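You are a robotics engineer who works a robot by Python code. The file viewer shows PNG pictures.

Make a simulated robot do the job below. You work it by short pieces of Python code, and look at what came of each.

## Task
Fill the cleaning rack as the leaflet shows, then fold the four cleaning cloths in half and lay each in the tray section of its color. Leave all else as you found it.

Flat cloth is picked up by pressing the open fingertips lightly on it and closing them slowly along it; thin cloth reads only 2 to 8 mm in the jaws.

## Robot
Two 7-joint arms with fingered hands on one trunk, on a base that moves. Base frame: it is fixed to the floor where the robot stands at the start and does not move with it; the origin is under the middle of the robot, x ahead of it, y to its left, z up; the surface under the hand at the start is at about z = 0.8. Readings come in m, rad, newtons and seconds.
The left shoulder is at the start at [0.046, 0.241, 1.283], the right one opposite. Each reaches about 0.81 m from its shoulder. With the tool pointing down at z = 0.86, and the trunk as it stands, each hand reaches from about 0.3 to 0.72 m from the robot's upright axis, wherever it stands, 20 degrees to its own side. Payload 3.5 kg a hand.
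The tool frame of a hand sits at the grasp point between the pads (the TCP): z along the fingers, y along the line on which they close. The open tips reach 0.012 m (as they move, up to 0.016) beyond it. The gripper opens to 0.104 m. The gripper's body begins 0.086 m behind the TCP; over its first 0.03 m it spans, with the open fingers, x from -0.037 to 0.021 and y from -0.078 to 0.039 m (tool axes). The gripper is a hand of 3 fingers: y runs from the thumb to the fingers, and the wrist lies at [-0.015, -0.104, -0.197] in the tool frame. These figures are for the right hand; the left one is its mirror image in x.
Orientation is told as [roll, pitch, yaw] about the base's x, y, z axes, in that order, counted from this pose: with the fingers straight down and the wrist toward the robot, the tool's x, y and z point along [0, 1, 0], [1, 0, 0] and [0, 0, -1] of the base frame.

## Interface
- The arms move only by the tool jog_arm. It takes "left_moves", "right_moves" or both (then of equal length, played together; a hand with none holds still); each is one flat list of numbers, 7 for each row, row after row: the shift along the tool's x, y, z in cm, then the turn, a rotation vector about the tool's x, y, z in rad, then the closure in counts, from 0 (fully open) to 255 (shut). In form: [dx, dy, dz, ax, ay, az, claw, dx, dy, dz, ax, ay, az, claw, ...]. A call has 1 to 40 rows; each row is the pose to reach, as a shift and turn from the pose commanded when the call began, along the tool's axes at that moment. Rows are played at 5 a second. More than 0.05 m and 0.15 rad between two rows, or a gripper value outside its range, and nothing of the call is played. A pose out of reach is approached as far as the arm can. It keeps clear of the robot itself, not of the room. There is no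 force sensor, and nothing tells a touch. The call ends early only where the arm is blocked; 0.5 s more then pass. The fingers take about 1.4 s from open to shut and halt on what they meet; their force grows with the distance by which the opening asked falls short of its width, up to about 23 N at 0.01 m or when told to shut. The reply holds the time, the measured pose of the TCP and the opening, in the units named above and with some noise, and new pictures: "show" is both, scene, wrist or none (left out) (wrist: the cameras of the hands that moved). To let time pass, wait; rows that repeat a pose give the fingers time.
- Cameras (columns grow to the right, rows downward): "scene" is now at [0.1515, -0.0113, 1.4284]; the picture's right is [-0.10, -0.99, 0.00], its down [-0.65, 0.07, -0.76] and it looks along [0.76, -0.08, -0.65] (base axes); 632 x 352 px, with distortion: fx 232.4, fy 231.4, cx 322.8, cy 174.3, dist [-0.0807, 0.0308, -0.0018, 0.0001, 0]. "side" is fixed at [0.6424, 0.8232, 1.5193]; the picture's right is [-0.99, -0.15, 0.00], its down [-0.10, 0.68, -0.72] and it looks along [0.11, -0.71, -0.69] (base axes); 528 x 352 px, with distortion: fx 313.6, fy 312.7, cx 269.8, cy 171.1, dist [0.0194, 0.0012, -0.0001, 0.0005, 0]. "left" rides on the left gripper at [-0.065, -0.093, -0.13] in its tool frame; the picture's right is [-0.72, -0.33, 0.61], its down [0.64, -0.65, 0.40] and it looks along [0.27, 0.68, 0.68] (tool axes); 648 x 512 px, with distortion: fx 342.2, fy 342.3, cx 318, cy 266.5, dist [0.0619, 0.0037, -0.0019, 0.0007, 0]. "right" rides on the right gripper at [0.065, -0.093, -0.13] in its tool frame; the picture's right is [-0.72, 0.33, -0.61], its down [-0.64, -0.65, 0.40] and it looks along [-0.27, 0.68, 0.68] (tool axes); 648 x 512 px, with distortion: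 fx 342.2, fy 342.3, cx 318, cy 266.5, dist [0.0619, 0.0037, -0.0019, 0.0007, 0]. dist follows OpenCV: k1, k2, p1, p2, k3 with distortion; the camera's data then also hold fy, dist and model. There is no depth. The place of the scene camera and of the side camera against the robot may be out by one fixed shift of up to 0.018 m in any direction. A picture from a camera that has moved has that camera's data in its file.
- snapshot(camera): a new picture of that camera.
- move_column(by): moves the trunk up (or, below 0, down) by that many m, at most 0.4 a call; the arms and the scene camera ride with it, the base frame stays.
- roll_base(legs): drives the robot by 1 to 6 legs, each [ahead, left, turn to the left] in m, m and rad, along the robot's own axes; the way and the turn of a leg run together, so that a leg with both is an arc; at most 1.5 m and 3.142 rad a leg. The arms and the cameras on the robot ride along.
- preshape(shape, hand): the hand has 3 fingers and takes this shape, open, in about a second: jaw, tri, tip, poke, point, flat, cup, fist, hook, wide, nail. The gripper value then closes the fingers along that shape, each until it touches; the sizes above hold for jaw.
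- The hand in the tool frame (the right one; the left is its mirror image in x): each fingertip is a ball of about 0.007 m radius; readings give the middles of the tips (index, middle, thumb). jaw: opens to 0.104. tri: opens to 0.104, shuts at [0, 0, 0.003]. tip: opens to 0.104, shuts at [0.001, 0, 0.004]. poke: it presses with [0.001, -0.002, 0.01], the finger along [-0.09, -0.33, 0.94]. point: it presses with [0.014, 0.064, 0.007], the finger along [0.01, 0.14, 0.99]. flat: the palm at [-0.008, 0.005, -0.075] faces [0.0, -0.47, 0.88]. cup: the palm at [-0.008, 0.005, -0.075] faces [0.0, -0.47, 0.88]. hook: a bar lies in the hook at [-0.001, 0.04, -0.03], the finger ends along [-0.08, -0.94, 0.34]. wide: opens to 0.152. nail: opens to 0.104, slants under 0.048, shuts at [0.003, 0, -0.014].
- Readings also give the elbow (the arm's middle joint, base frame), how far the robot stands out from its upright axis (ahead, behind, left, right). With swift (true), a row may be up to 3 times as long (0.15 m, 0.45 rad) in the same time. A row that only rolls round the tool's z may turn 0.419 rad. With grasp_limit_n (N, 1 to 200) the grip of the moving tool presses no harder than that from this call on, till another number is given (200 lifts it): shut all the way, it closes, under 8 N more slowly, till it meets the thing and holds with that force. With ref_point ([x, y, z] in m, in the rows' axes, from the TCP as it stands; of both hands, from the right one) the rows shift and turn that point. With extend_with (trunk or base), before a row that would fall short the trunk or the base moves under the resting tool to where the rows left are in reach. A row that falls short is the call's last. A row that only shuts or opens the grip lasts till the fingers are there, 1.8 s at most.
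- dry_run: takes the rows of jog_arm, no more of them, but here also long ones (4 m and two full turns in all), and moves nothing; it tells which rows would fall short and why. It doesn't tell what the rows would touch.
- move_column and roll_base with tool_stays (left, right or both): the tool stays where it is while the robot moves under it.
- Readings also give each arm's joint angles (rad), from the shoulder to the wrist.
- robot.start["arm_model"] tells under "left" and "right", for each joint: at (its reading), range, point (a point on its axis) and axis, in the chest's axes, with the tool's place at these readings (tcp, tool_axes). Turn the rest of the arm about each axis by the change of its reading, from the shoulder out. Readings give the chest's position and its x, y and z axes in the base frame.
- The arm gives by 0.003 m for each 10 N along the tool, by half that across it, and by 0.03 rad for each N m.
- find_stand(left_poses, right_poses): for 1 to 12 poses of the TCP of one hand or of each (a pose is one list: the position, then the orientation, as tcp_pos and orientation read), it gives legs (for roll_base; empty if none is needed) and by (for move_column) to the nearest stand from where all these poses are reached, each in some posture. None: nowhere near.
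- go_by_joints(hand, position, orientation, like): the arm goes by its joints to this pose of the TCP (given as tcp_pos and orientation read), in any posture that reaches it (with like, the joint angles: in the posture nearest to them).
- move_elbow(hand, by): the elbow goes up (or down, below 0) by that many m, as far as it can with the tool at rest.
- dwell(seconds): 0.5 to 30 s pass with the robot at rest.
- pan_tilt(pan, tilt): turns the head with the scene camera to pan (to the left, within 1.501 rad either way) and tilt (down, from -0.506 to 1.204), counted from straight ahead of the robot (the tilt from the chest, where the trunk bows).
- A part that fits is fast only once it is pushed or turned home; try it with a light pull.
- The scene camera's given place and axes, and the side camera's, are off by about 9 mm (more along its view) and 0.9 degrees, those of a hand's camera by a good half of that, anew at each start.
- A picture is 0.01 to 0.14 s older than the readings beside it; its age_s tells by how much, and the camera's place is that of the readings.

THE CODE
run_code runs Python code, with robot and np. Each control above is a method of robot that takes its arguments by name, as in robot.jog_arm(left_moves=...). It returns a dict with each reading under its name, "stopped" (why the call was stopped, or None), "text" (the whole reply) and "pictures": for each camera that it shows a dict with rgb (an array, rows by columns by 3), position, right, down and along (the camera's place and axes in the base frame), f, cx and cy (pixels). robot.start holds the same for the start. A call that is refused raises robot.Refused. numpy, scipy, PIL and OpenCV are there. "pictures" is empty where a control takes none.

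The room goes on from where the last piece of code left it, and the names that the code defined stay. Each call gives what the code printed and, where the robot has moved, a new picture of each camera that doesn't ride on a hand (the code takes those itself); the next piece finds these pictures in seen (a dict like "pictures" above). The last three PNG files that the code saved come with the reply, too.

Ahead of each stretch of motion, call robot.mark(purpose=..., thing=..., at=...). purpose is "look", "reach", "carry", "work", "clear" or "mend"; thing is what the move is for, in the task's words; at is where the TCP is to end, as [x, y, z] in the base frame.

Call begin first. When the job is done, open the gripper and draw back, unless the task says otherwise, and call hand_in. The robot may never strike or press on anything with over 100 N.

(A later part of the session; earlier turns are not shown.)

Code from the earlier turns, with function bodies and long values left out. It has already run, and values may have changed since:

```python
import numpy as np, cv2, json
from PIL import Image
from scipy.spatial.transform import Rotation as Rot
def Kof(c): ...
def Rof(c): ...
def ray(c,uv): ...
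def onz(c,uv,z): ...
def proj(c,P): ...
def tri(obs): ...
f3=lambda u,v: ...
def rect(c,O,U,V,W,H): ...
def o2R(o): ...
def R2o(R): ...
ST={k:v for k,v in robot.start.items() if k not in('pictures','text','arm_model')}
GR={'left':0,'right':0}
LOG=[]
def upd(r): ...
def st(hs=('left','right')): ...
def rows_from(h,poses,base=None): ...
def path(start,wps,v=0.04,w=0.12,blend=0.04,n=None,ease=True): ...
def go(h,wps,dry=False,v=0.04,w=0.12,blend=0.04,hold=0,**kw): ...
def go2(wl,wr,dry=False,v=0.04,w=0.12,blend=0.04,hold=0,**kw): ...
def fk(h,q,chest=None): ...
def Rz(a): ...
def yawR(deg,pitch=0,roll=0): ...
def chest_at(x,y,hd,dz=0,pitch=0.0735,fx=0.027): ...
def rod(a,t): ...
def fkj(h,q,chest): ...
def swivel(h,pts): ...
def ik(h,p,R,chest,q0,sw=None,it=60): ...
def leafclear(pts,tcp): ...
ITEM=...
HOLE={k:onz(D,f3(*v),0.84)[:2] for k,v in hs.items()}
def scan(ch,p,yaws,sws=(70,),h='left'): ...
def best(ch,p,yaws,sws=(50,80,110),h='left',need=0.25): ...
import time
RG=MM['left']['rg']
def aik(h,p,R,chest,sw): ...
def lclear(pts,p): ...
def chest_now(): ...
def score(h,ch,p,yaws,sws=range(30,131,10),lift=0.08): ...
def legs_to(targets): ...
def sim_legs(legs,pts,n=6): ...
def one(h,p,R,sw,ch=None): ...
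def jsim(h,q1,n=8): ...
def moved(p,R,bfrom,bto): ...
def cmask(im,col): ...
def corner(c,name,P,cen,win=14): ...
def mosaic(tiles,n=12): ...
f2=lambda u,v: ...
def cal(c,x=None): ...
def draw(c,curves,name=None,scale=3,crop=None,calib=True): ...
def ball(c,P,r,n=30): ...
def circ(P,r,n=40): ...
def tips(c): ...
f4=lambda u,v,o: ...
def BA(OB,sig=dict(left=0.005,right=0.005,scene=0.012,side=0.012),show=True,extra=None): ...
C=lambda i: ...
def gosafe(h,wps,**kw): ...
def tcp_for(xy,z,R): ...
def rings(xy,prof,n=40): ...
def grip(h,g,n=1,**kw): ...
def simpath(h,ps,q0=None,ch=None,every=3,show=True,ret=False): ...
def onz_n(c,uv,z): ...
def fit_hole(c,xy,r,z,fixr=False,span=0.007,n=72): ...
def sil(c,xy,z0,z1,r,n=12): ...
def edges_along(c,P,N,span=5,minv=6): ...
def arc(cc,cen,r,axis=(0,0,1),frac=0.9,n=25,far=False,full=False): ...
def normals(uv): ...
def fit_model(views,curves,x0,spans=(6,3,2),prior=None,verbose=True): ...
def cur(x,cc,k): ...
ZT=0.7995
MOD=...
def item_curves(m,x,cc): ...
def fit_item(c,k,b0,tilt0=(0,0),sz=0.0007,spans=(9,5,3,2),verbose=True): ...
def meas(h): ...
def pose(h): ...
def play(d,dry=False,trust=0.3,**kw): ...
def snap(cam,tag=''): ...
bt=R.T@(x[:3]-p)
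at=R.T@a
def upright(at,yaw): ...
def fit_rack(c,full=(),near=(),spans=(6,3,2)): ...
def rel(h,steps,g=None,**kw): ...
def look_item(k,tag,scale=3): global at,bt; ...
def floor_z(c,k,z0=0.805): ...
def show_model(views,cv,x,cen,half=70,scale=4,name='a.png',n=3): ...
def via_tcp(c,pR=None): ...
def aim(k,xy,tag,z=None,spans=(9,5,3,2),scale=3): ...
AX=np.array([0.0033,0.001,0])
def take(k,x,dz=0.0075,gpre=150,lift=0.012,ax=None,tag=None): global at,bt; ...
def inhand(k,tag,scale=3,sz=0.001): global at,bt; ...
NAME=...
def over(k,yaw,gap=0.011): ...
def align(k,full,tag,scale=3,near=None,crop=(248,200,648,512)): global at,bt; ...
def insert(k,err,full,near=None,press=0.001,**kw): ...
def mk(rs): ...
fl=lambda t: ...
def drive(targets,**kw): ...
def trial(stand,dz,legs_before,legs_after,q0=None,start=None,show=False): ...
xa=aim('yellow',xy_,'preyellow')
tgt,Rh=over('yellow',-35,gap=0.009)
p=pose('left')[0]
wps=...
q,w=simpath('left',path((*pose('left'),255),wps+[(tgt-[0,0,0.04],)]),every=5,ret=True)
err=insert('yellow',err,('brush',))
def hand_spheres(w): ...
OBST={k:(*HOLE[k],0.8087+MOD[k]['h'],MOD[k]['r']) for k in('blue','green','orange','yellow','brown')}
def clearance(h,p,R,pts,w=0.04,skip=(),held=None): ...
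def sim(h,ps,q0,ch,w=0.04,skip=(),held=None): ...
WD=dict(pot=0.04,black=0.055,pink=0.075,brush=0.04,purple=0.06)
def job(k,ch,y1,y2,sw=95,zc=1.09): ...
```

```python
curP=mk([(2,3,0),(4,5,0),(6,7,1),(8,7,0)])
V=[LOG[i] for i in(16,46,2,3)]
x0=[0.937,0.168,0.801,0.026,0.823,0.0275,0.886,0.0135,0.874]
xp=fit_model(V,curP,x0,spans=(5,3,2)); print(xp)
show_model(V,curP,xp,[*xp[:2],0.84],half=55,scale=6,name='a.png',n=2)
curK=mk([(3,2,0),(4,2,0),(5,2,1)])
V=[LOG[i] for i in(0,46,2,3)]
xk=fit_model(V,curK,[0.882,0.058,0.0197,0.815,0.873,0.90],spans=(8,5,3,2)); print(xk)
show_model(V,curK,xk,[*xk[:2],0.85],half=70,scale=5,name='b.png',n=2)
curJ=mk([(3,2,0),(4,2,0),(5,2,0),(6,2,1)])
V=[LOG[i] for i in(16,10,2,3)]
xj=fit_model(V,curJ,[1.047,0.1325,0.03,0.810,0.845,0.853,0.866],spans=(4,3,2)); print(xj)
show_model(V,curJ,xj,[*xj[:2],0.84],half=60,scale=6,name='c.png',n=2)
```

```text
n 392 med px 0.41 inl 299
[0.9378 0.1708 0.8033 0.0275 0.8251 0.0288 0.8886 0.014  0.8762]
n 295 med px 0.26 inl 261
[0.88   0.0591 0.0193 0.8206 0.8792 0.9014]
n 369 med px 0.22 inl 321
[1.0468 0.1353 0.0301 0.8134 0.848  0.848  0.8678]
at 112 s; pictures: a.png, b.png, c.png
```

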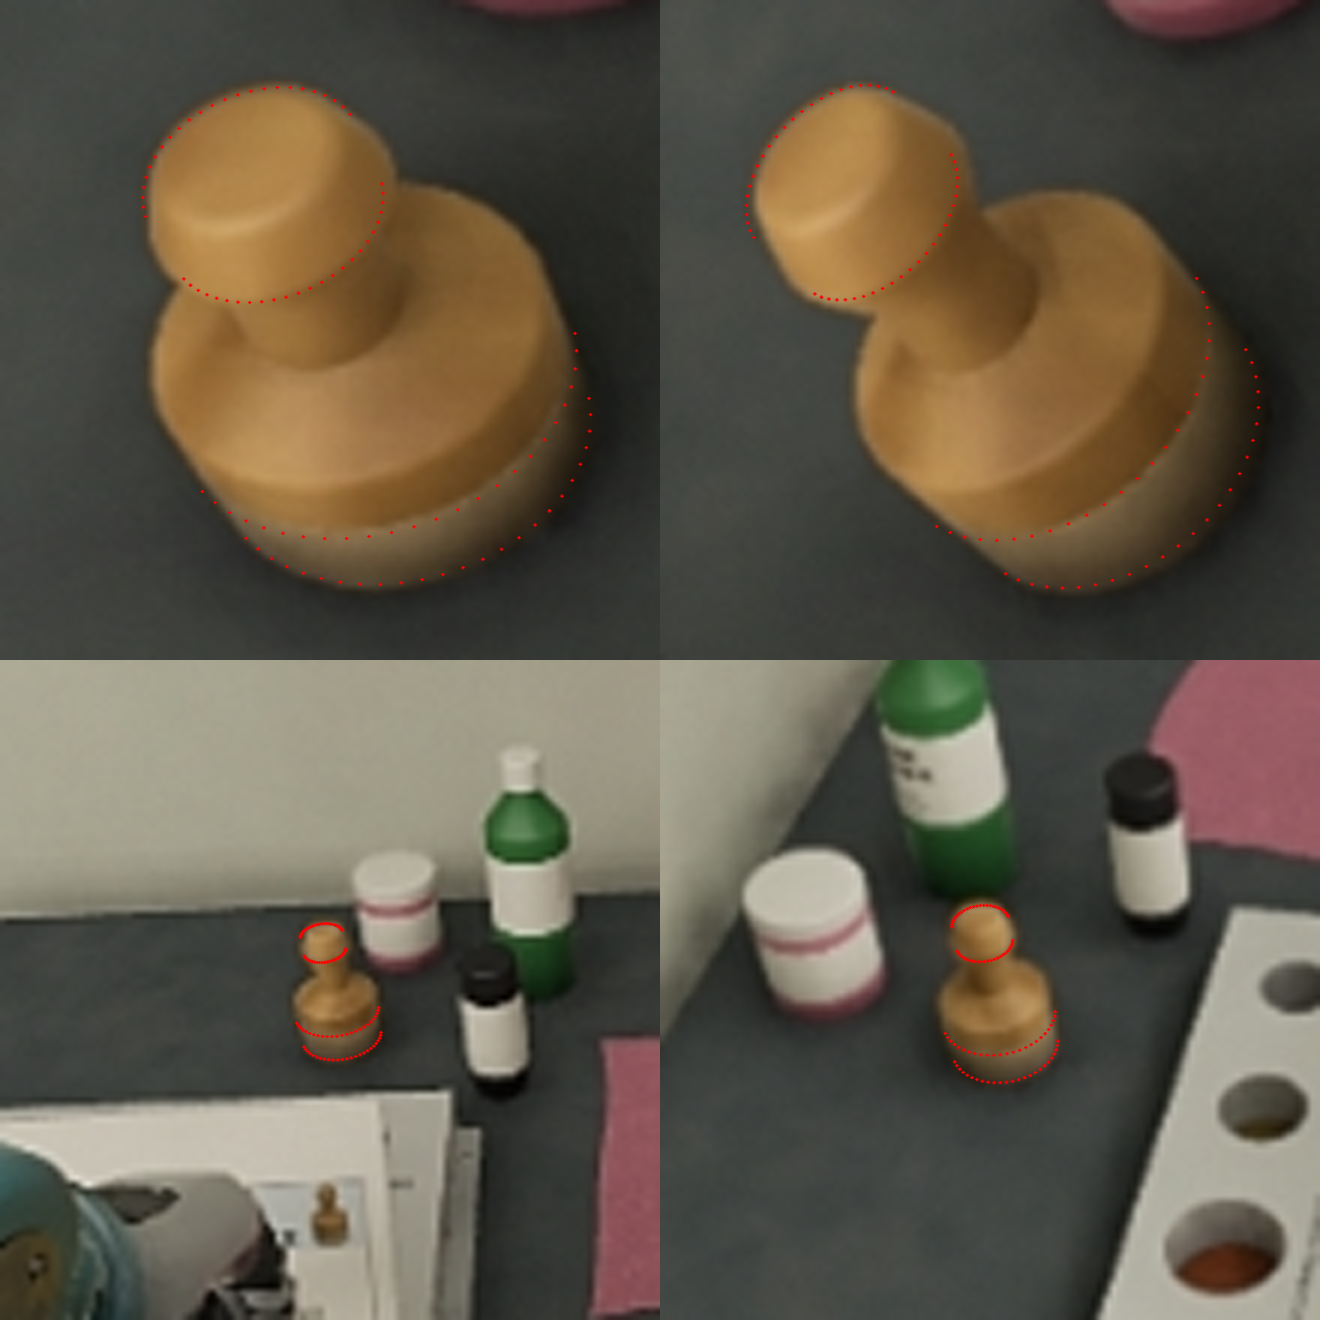

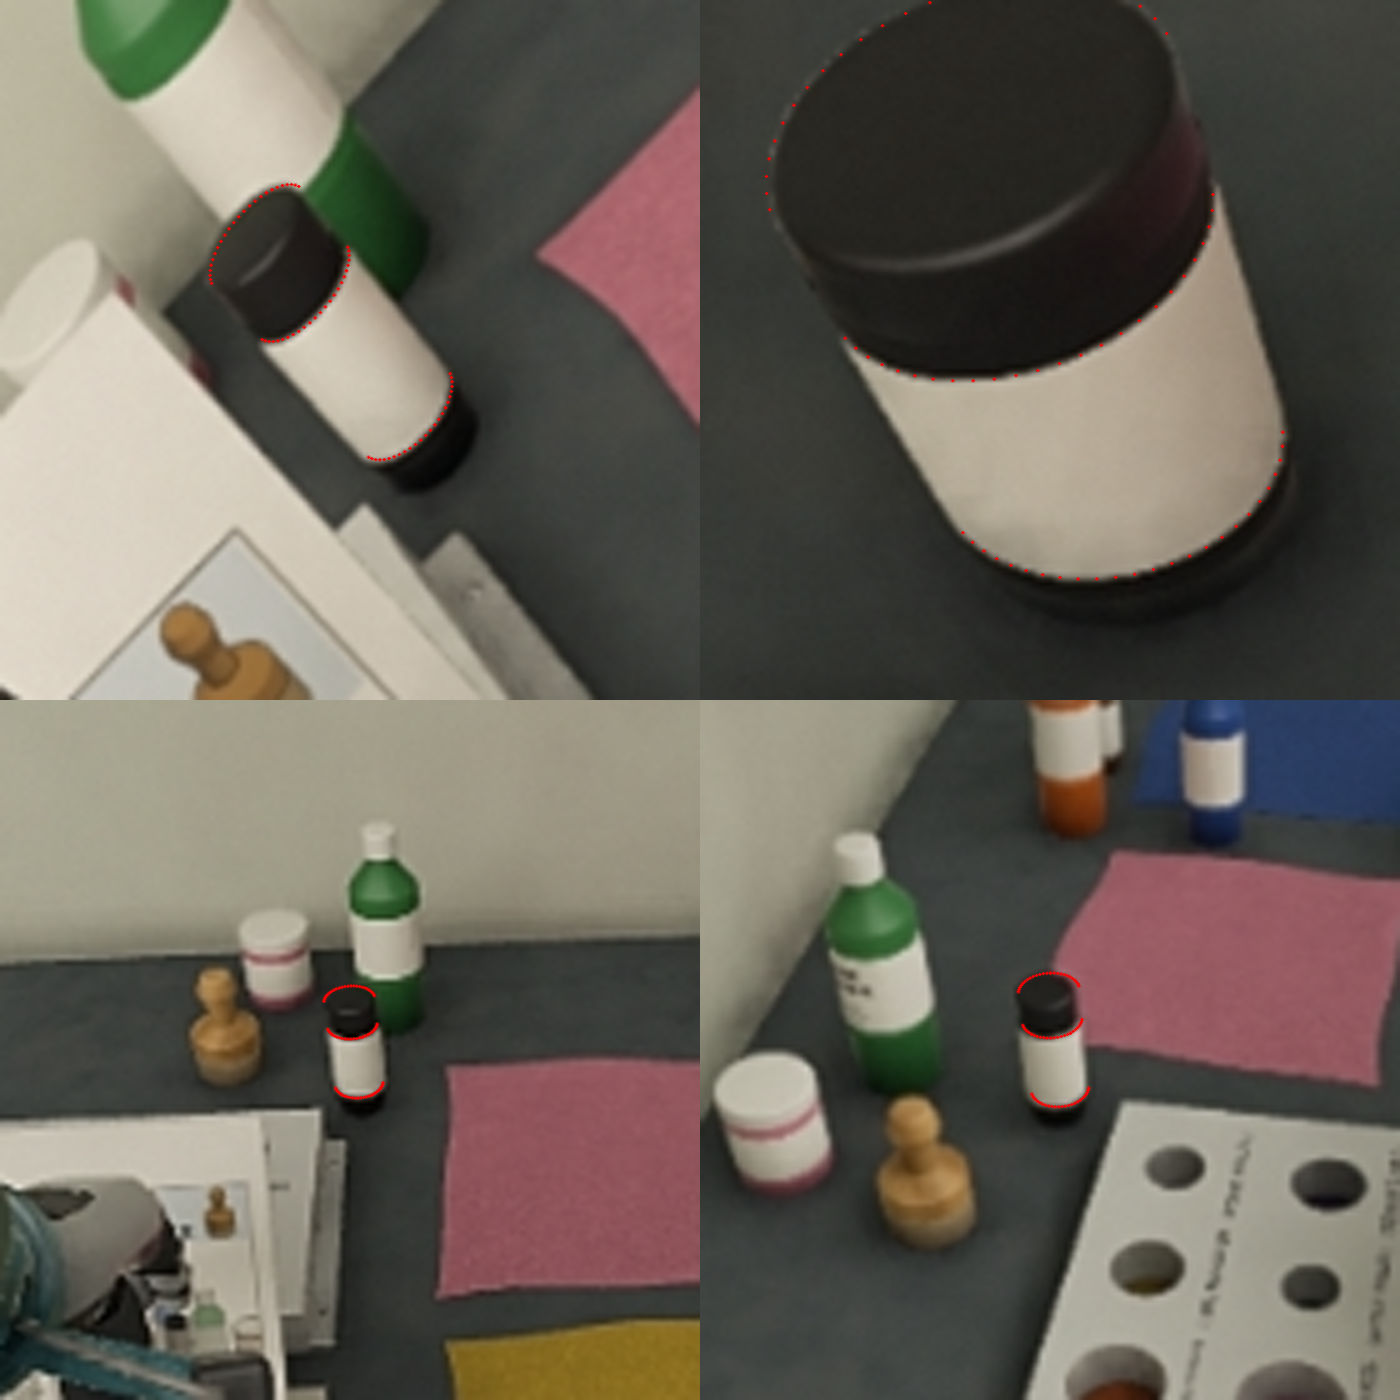

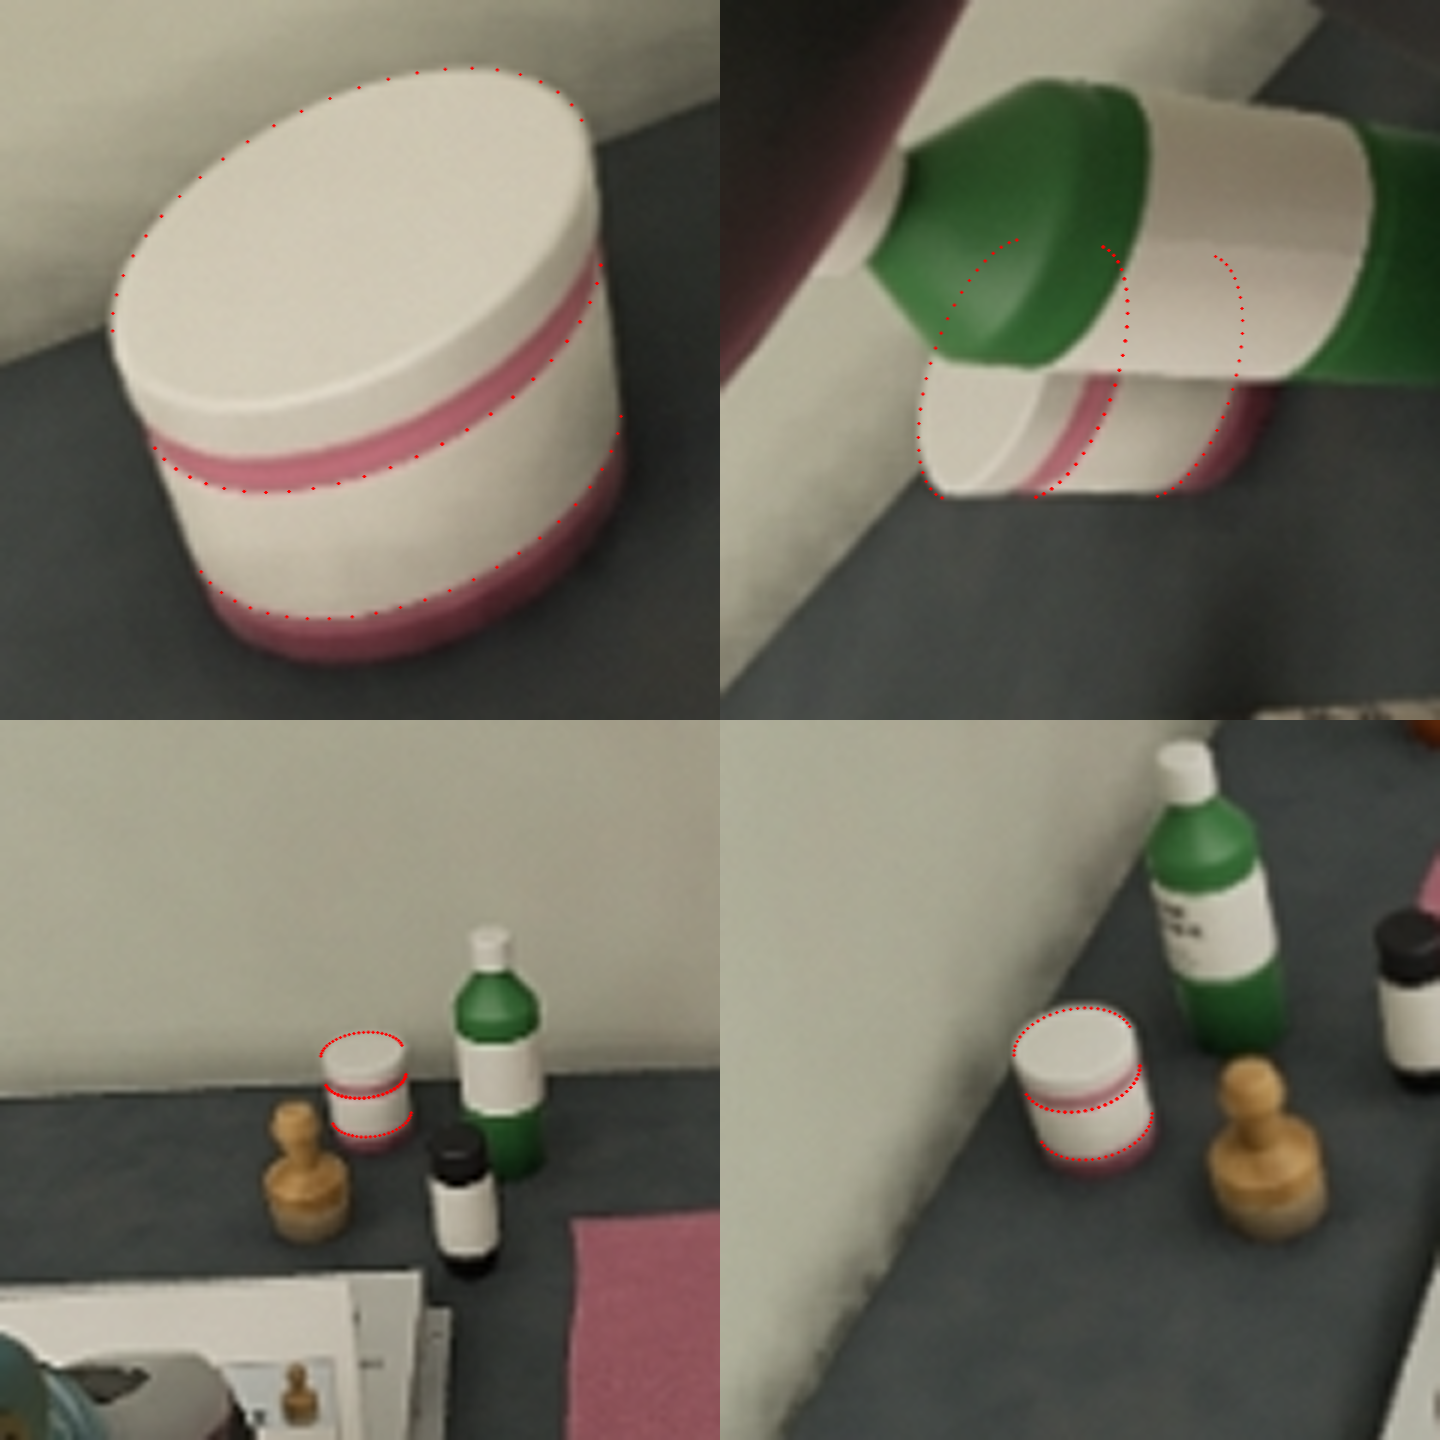

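```python
MOD['pot']=dict(rings=[(0.0035,0.0272,0),(0.0255,0.0279,0),(0.039,0.0277,1),(0.0905,0.0122,1)],h=0.0915,r=0.0275)
MOD['black']=dict(rings=[(xk[3]-ZT,0.0196,0),(xk[4]-ZT,0.0196,0),(xk[5]-ZT,0.0193,1)],h=xk[5]-ZT,r=0.0193)
MOD['pink']=dict(rings=[(xj[3]-ZT,0.030,0),(xj[4]-ZT,0.030,0),(xj[6]-ZT,0.0301,1)],h=xj[6]-ZT,r=0.0297)
def check(h,wps,w=0.04,skip=(),held=None,minl=0.03,mino=0.012,minm=0.05):
    q,txt,v=sim(h,path((*pose(h),GR[h]),wps),ST[h+'_joint angles'],chest_now(),w,skip,held); print(txt)
    assert v[0]>minl and v[1]>mino and v[2]>minm and v[3]<0.002,'clearance check failed'
D_=(0.2,0.18,np.radians(-35)); Rp=yawR(-22); t=tcp_for(xp[:2],0.8775,Rp); p=pose('left')[0]
tp,tR=moved([0.91,0.18,1.06],Rp,D_,ST['robot x, y, heading']); print(tp)
wps=[(p+[0,0,0.075],),(tp,tR,135)]
check('left',wps,skip=('yellow',))
print(sim_legs(legs_to([D_]),[tp,pose('right')[0]+[0.05,-0.03,0]]).round(2))
robot.mark(purpose='clear',thing=NAME['yellow'],at=fl(p+[0,0,0.075]))
grip('left',135)
robot.mark(purpose='reach',thing=NAME['pot'],at=fl(t))
gosafe('left',wps); drive([D_]); st(); snap('left','standD')
wps=[(t+[0,0,0.09],Rp),(t+[0,0,0.032],Rp,130)]
check('left',wps+[(t,)],w=0.05,skip=('pot',))
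gosafe('left',wps); st('left')
xa=aim('pot',xp,'prepot',scale=4)
```

```text
[0.8385 0.016  1.06  ]
leaf 0.084(11) obj 0.041(brown 0) m 0.79 e 0.000 sw 92 d 0.454
[[ 0.85  0.04  1.06  0.38 -0.47  1.05]
 [ 0.86  0.07  1.06  0.38 -0.44  1.05]
 [ 0.87  0.1   1.06  0.39 -0.4   1.05]
 [ 0.88  0.13  1.06  0.39 -0.37  1.05]
 [ 0.9   0.15  1.06  0.4  -0.34  1.05]
 [ 0.91  0.18  1.06  0.41 -0.3   1.05]]
left [0.909, 0.1736, 1.0626] [0.002, -0.003, -0.391] w 0.0484 elb [0.6594, 0.4602, 1.2765] q [1.613, 1.093, -1.593, 1.553, 1.094, -1.04, 0.827]
right [0.3549, -0.2733, 1.0449] [0.0, -0.002, -0.617] w 0.1037 elb [0.0683, -0.2224, 1.0359] q [0.274, 0.571, 0.002, 2.478, 0.545, -1.909, 0.468]
base [0.2023, 0.1782, -0.618] chest [0.223, 0.1616, 1.2824] [0.8129, -0.5776, -0.0746] t 118.4
leaf 0.096(18) obj 0.029(pink 1) m 0.89 e 0.000 sw 103 d 0.524
left [0.9351, 0.1672, 0.9097] [0.0, -0.001, -0.383] w 0.0503 elb [0.668, 0.4078, 1.2132] q [1.33, 0.902, -1.66, 1.197, 0.983, -0.684, 0.878]
base [0.2025, 0.1786, -0.618] chest [0.223, 0.1616, 1.2821] [0.8128, -0.5777, -0.0747] t 120.0
n 92 med px 0.35 inl 64
aim pot [0.9375 0.1669 0.8053] shift [-0.3399 -3.9444]
at 120 s; pictures: scene, side, a.png
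```

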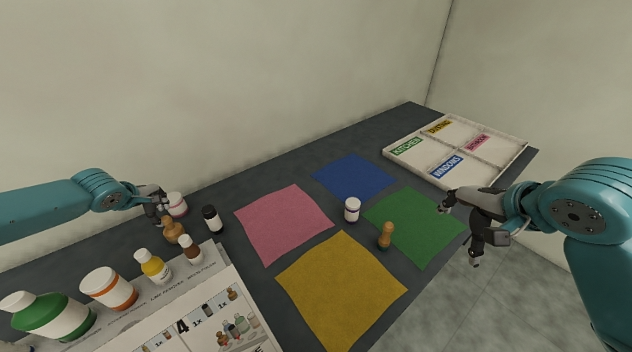

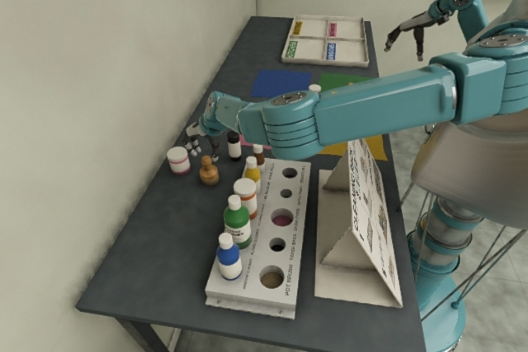

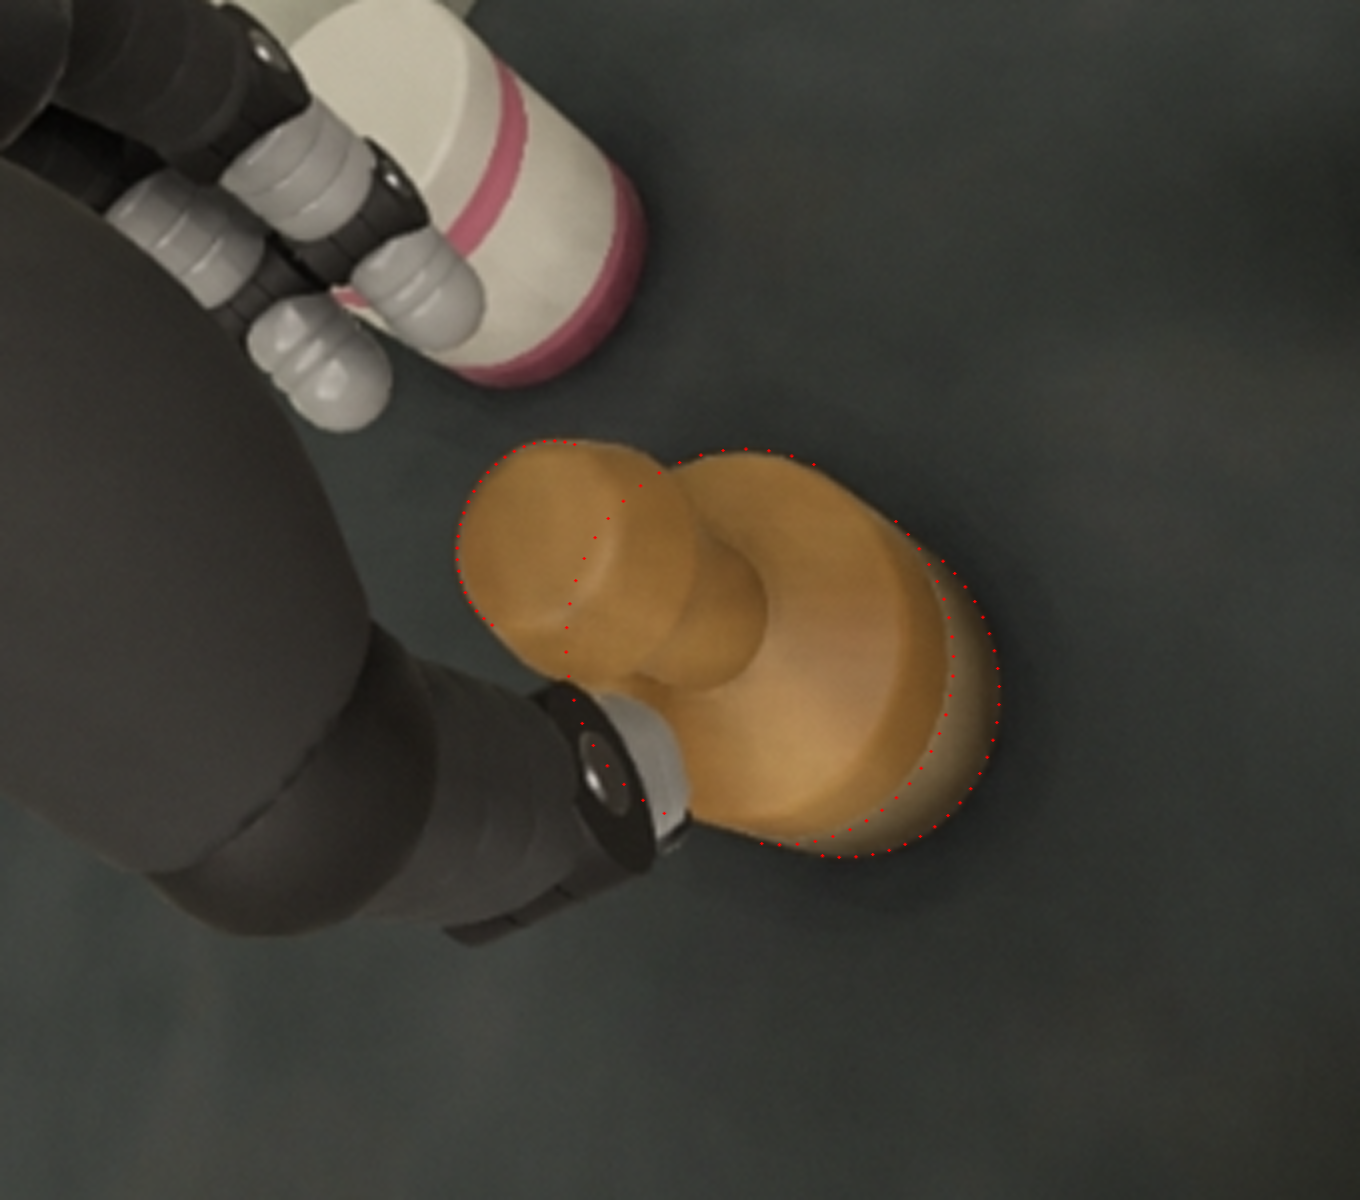

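```python
c=LOG[-1]; cv=via_tcp(c,pose('left'))
def potc(x,cc,k):
    xy=x[:2]+(0 if k==0 else x[9+2*(k-1):11+2*(k-1)])
    return [arc(cc,np.r_[xy,x[2]],0.0274),arc(cc,np.r_[xy,x[3]],0.0276),arc(cc,np.r_[xy,x[4]],0.0276,far=True,n=41)[np.r_[0:9]],arc(cc,np.r_[xy,x[4]],0.0276,far=True,n=41)[np.r_[32:41]],arc(cc,np.r_[xy,x[5]],x[6],far=True),arc(cc,np.r_[xy,x[7]],x[8])]
V=[cv,LOG[16],LOG[46]]
x0=np.r_[0.9385,0.168,0.803,0.829,0.841,0.892,0.012,0.877,0.015,0,0.002,0,0.002]
xp2=fit_model(V,potc,x0,spans=(6,4,2),prior=lambda x:np.r_[[(x[2]-0.802)/0.002]*8,x[9:]/0.002]); print(xp2)
ims=[]
for k,v in enumerate(V):
    uv=proj(cal(v),[*xp2[:2],0.845])[0].astype(int); x0_=int(np.clip(uv[0]-80,0,488)); y0_=int(np.clip(uv[1]-80,0,352))
    ims.append(draw(v,potc(xp2,cal(v),k),scale=4,crop=(x0_,y0_,x0_+160,y0_+160)))
Image.fromarray(np.hstack(ims)).save('a.png')
```

```text
n 347 med px 0.27 inl 291
[ 0.9382  0.167   0.8075  0.8304  0.8417  0.8941  0.0127  0.8835  0.0157
 -0.0028  0.0027 -0.0049  0.0002]
at 120 s; pictures: a.png
```

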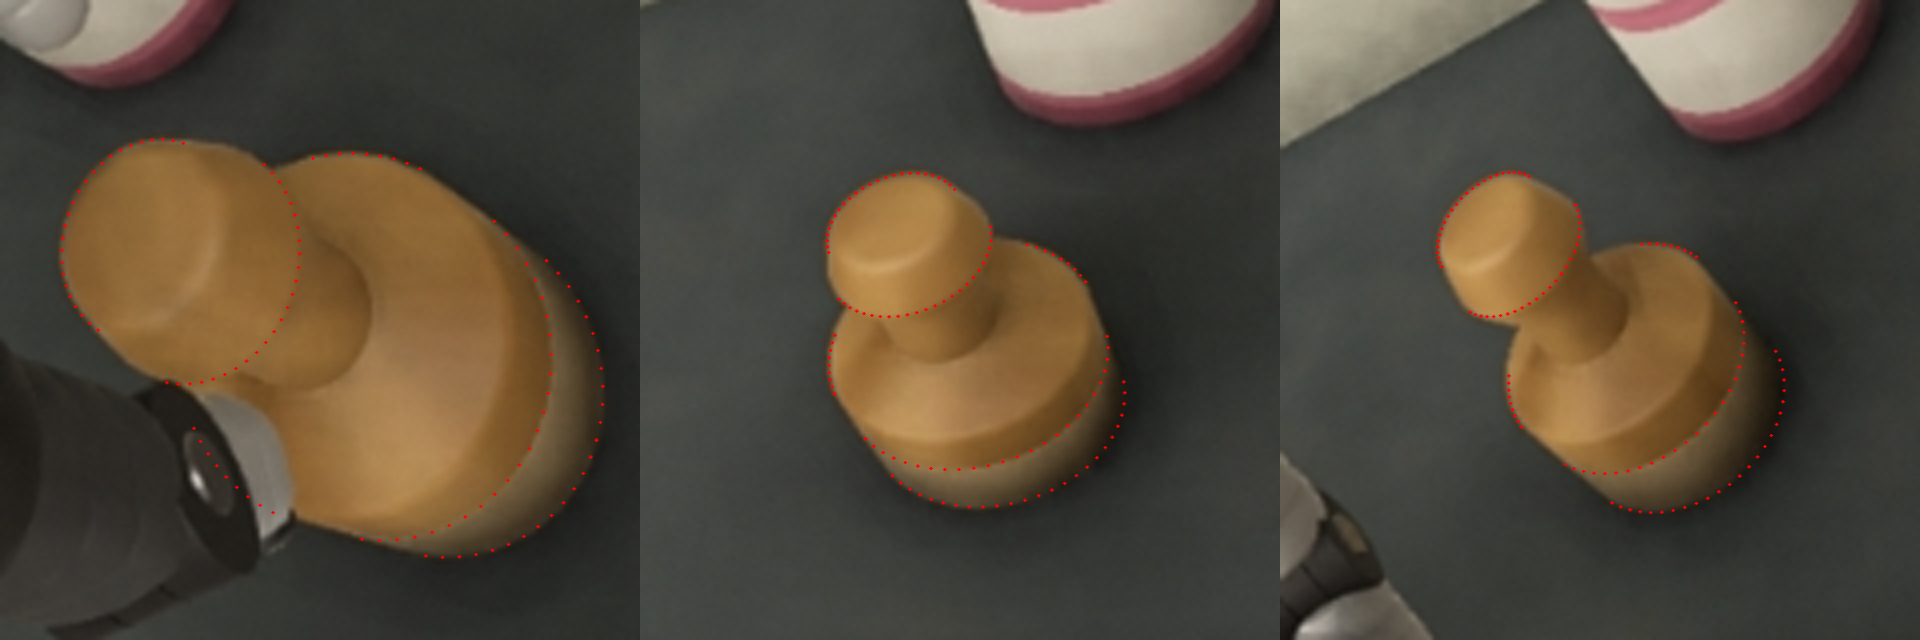

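```python
R=pose('left')[1]; t=np.r_[0.9392,0.1671,0.8815]-R@AX
gosafe('left',[(t,R,145)],v=0.015); time.sleep(0.2)
c1=snap('left','atpot'); cv1=via_tcp(c1,pose('left'))
grip('left',255); print('w',ST['left_grip_width'],ST['left_fingertips']); time.sleep(0.4)
c2=snap('left','grippot'); cv2_=via_tcp(c2,pose('left'))
def potc(x,cc,k):
    xy=x[:2]+(0 if k<2 else x[10:12]); r=x[9]
    return [arc(cc,np.r_[xy,x[2]],r-0.0002),arc(cc,np.r_[xy,x[3]],r,frac=0.8),arc(cc,np.r_[xy,x[4]],r,far=True,n=41)[np.r_[32:41]],arc(cc,np.r_[xy,x[5]],x[6],far=True),arc(cc,np.r_[xy,x[7]],x[8])]
V=[cv,cv1,cv2_]
xp3=fit_model(V,potc,np.r_[xp2[:9],0.0276,0,0],spans=(7,4,2)); print(xp3, R.T@(np.r_[xp3[:2]+xp3[10:12],xp3[7]]-pose('left')[0]))
Image.fromarray(np.hstack([draw(v,potc(xp3,cal(v),k),scale=3,crop=(280,260,490,440)) for k,v in enumerate(V)])).save('a.png')
```

```text
w 0.0233 [[-0.0053, 0.0182, 0.0034], [0.0114, 0.0165, 0.0035], [0.0009, -0.0192, 0.0028]]
n 262 med px 0.38 inl 198
[0.9494 0.1686 0.7813 0.8076 0.8174 0.8788 0.0144 0.868  0.0179 0.0306
 0.0011 0.    ] [0.0086 0.0111 0.0132]
at 123 s; pictures: scene, side, a.png
```

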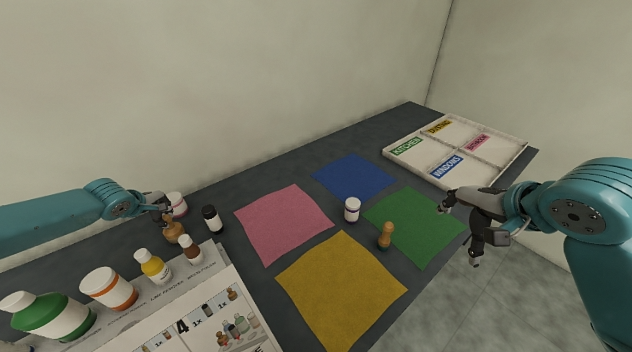

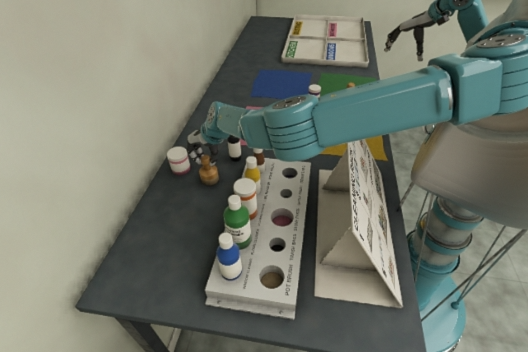

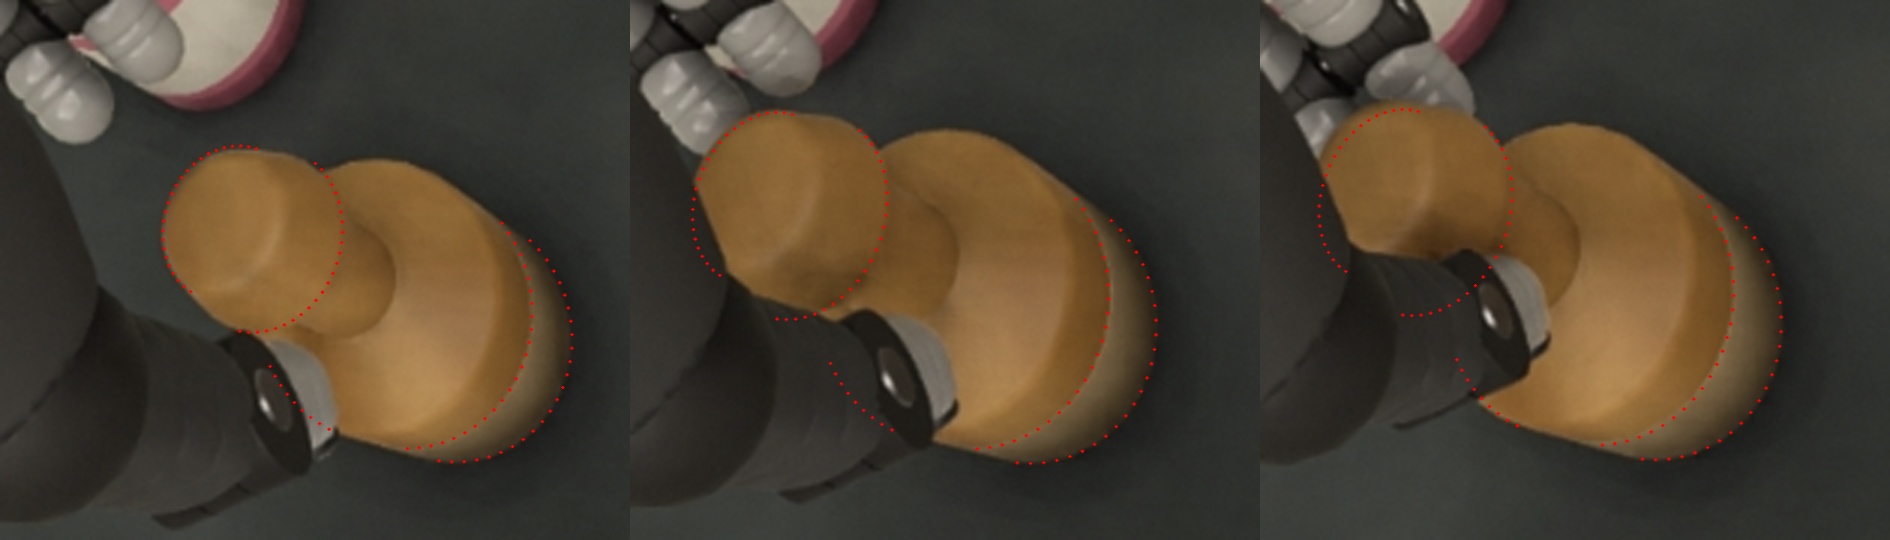

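```python
p,R=pose('left'); axy=(p+R@np.array([0.0033,0.0015,0]))[:2]
def potc2(x,cc,k):
    xy=x[:2]; r=x[9]
    return [arc(cc,np.r_[xy,x[2]],r-0.0002),arc(cc,np.r_[xy,x[3]],r,frac=0.8),arc(cc,np.r_[xy,x[4]],r,far=True,n=61)[0:9],arc(cc,np.r_[xy,x[5]],x[6],far=True)[:10],arc(cc,np.r_[xy,x[7]],x[8])[12:]]
yv=(R@np.array([0.45,0.89,0]))[:2]
xp3=fit_model([cv2_],potc2,np.r_[axy,0.806,0.829,0.8405,0.893,0.0127,0.882,0.0157,0.0277],spans=(6,4,2),prior=lambda x:np.array([(x[:2]-axy)@yv/0.0005]*20)); print(xp3,R.T@(np.r_[xp3[:2],xp3[7]]-p))
draw(cv2_,potc2(xp3,cal(cv2_),0),'b.png',scale=5,crop=(280,260,490,440))
z0=xp3[2]-0.002
MOD['pot']=dict(rings=[(0.002,xp3[9]-0.0002,0),(xp3[3]-z0,xp3[9],0),(xp3[5]-z0,xp3[6],1),(xp3[7]-z0,xp3[8],0)],h=xp3[5]-z0,r=xp3[9])
bt=R.T@(np.r_[xp3[:2],z0]-p); at=R.T@np.array([0,0,1.]); print(bt)
robot.mark(purpose='carry',thing=NAME['pot'],at=[0.697,0.485,0.89])
rel('left',[[0,0,z] for z in(0.002,0.006,0.012)]); print(ST['left_grip_width'])
c=inhand('pot','liftpot',scale=4,sz=0.0004)
```

```text
n 97 med px 0.14 inl 88
[0.9397 0.1663 0.8029 0.8277 0.8415 0.8941 0.0131 0.8841 0.0167 0.0278] [ 0.0024  0.002  -0.0029]
[0.0024 0.0019 0.0802]
0.0229
n 73 med px 0.16 inl 63
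in hand: was [0.0024 0.0019 0.0802] now [0.0021 0.0023 0.0802] [ 0.002 -0.004 -1.   ]
at 124 s; pictures: scene, side, b.png, a.png
```

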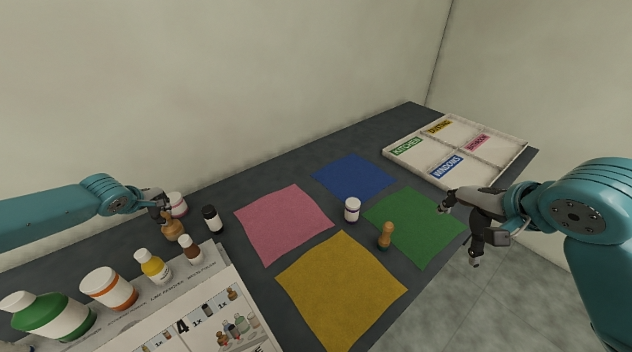

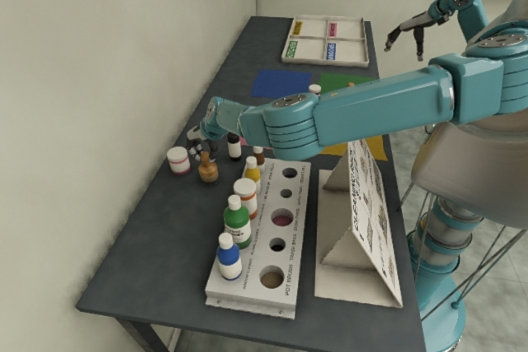

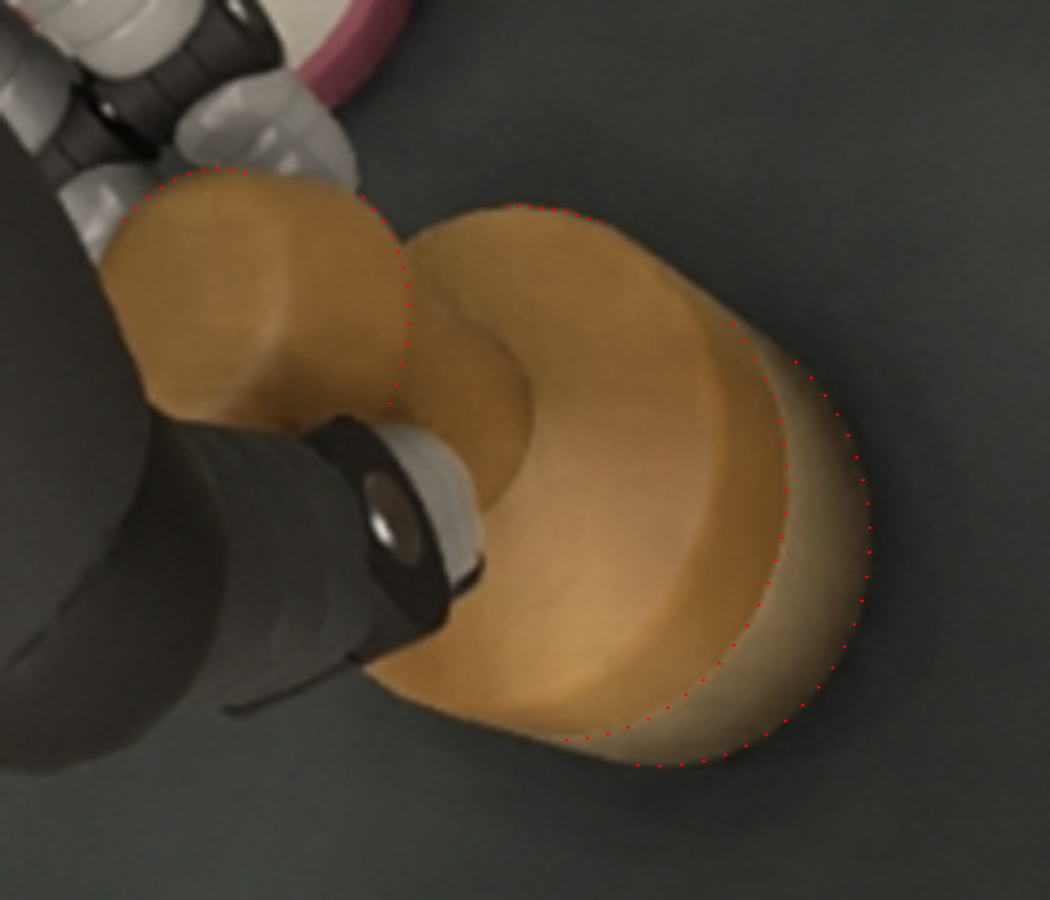

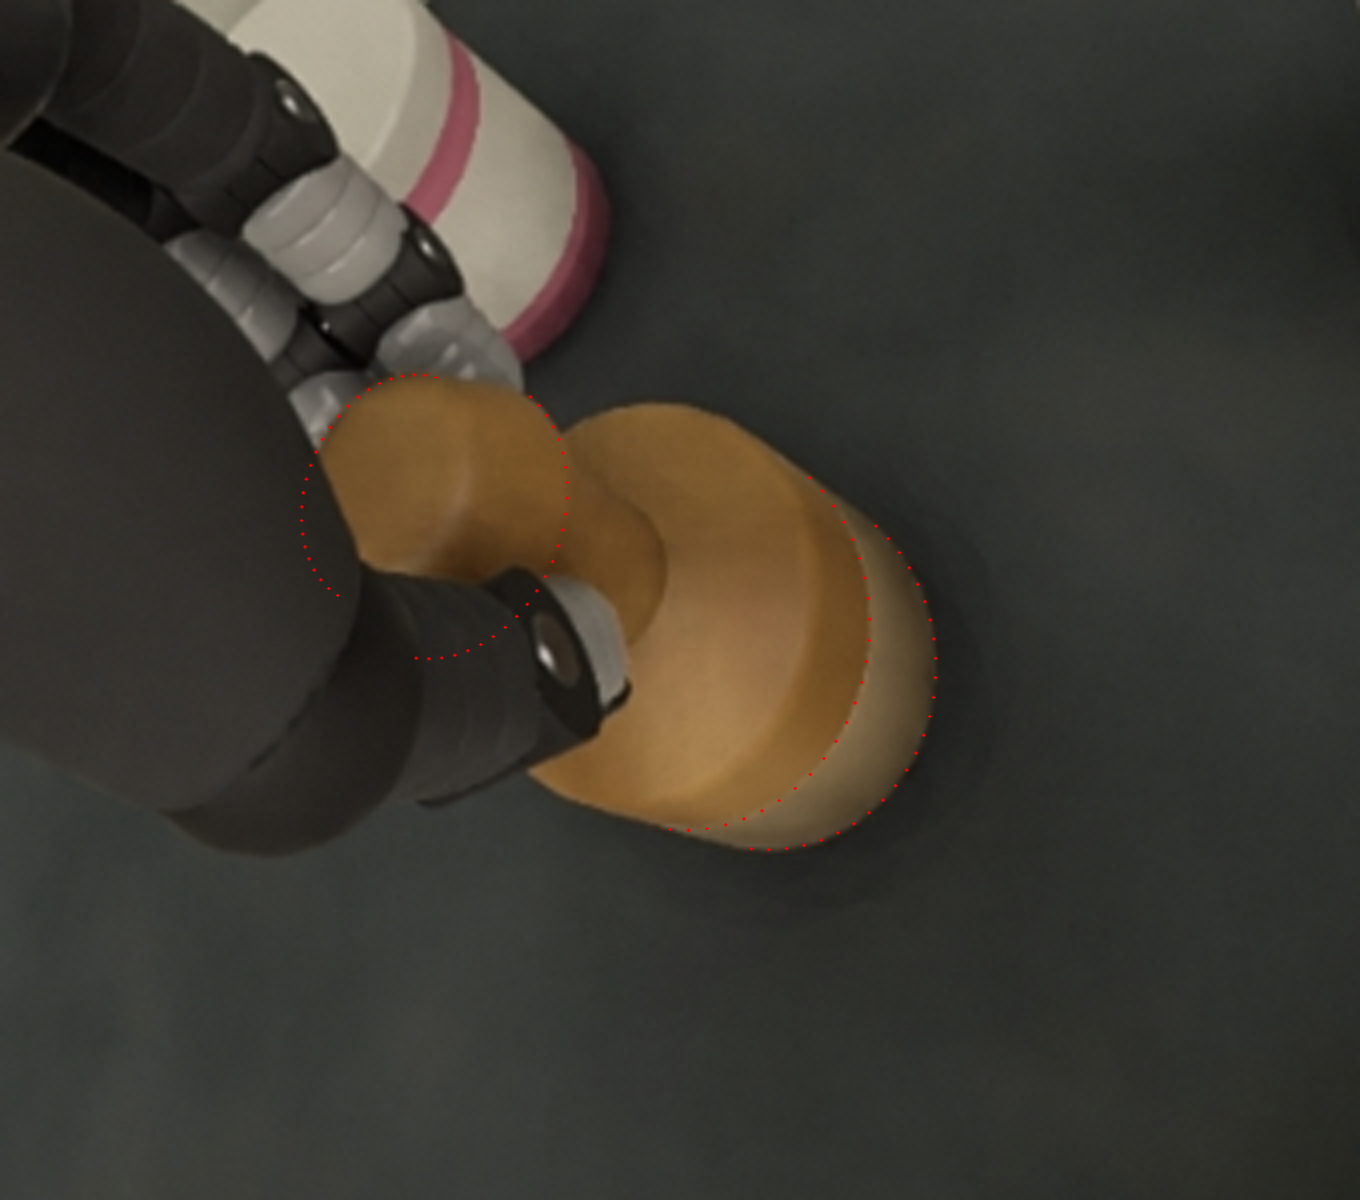

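```python
tgt,Rh=over('pot',-100,gap=0.010); p=pose('left')[0]
wps=[([p[0]-0.005,p[1]+0.01,1.10],upright(at,-35)),([0.72,0.40,1.11],upright(at,-90)),([tgt[0],tgt[1],1.07],Rh),(tgt,Rh)]
check('left',wps+[(tgt-[0,0,0.04],)],w=0.03,skip=('pot',),held=(0.08,0.028))
r=gosafe('left',wps,v=0.035); st('left')
err=align('pot',('black','pink'),'overpot',crop=(248,100,648,512))
```

```text
leaf 0.099(11) obj 0.027(green 40) m 0.24 e 0.000 sw 119 d 0.466
left [0.6962, 0.4882, 0.9313] [0.003, 0.004, -1.747] w 0.0208 elb [0.4881, 0.63, 1.2599] q [1.719, 1.915, -2.133, 1.569, 2.269, -1.117, -1.805]
base [0.2025, 0.1786, -0.618] chest [0.223, 0.1617, 1.2825] [0.8129, -0.5777, -0.0745] t 128.9
n 80 med px 0.17 inl 68
n 99 med px 0.78 inl 52
tool [0.0012 0.0018 0.0799] was [0.0021 0.0023 0.0802] axis [ 0.0044 -0.0168  0.9998] rack [0.9968 2.5454 8.1378]
hole - bottom (mm) [ 0.6008  1.1201 -4.5966]
at 129 s; pictures: scene, side, a.png
```

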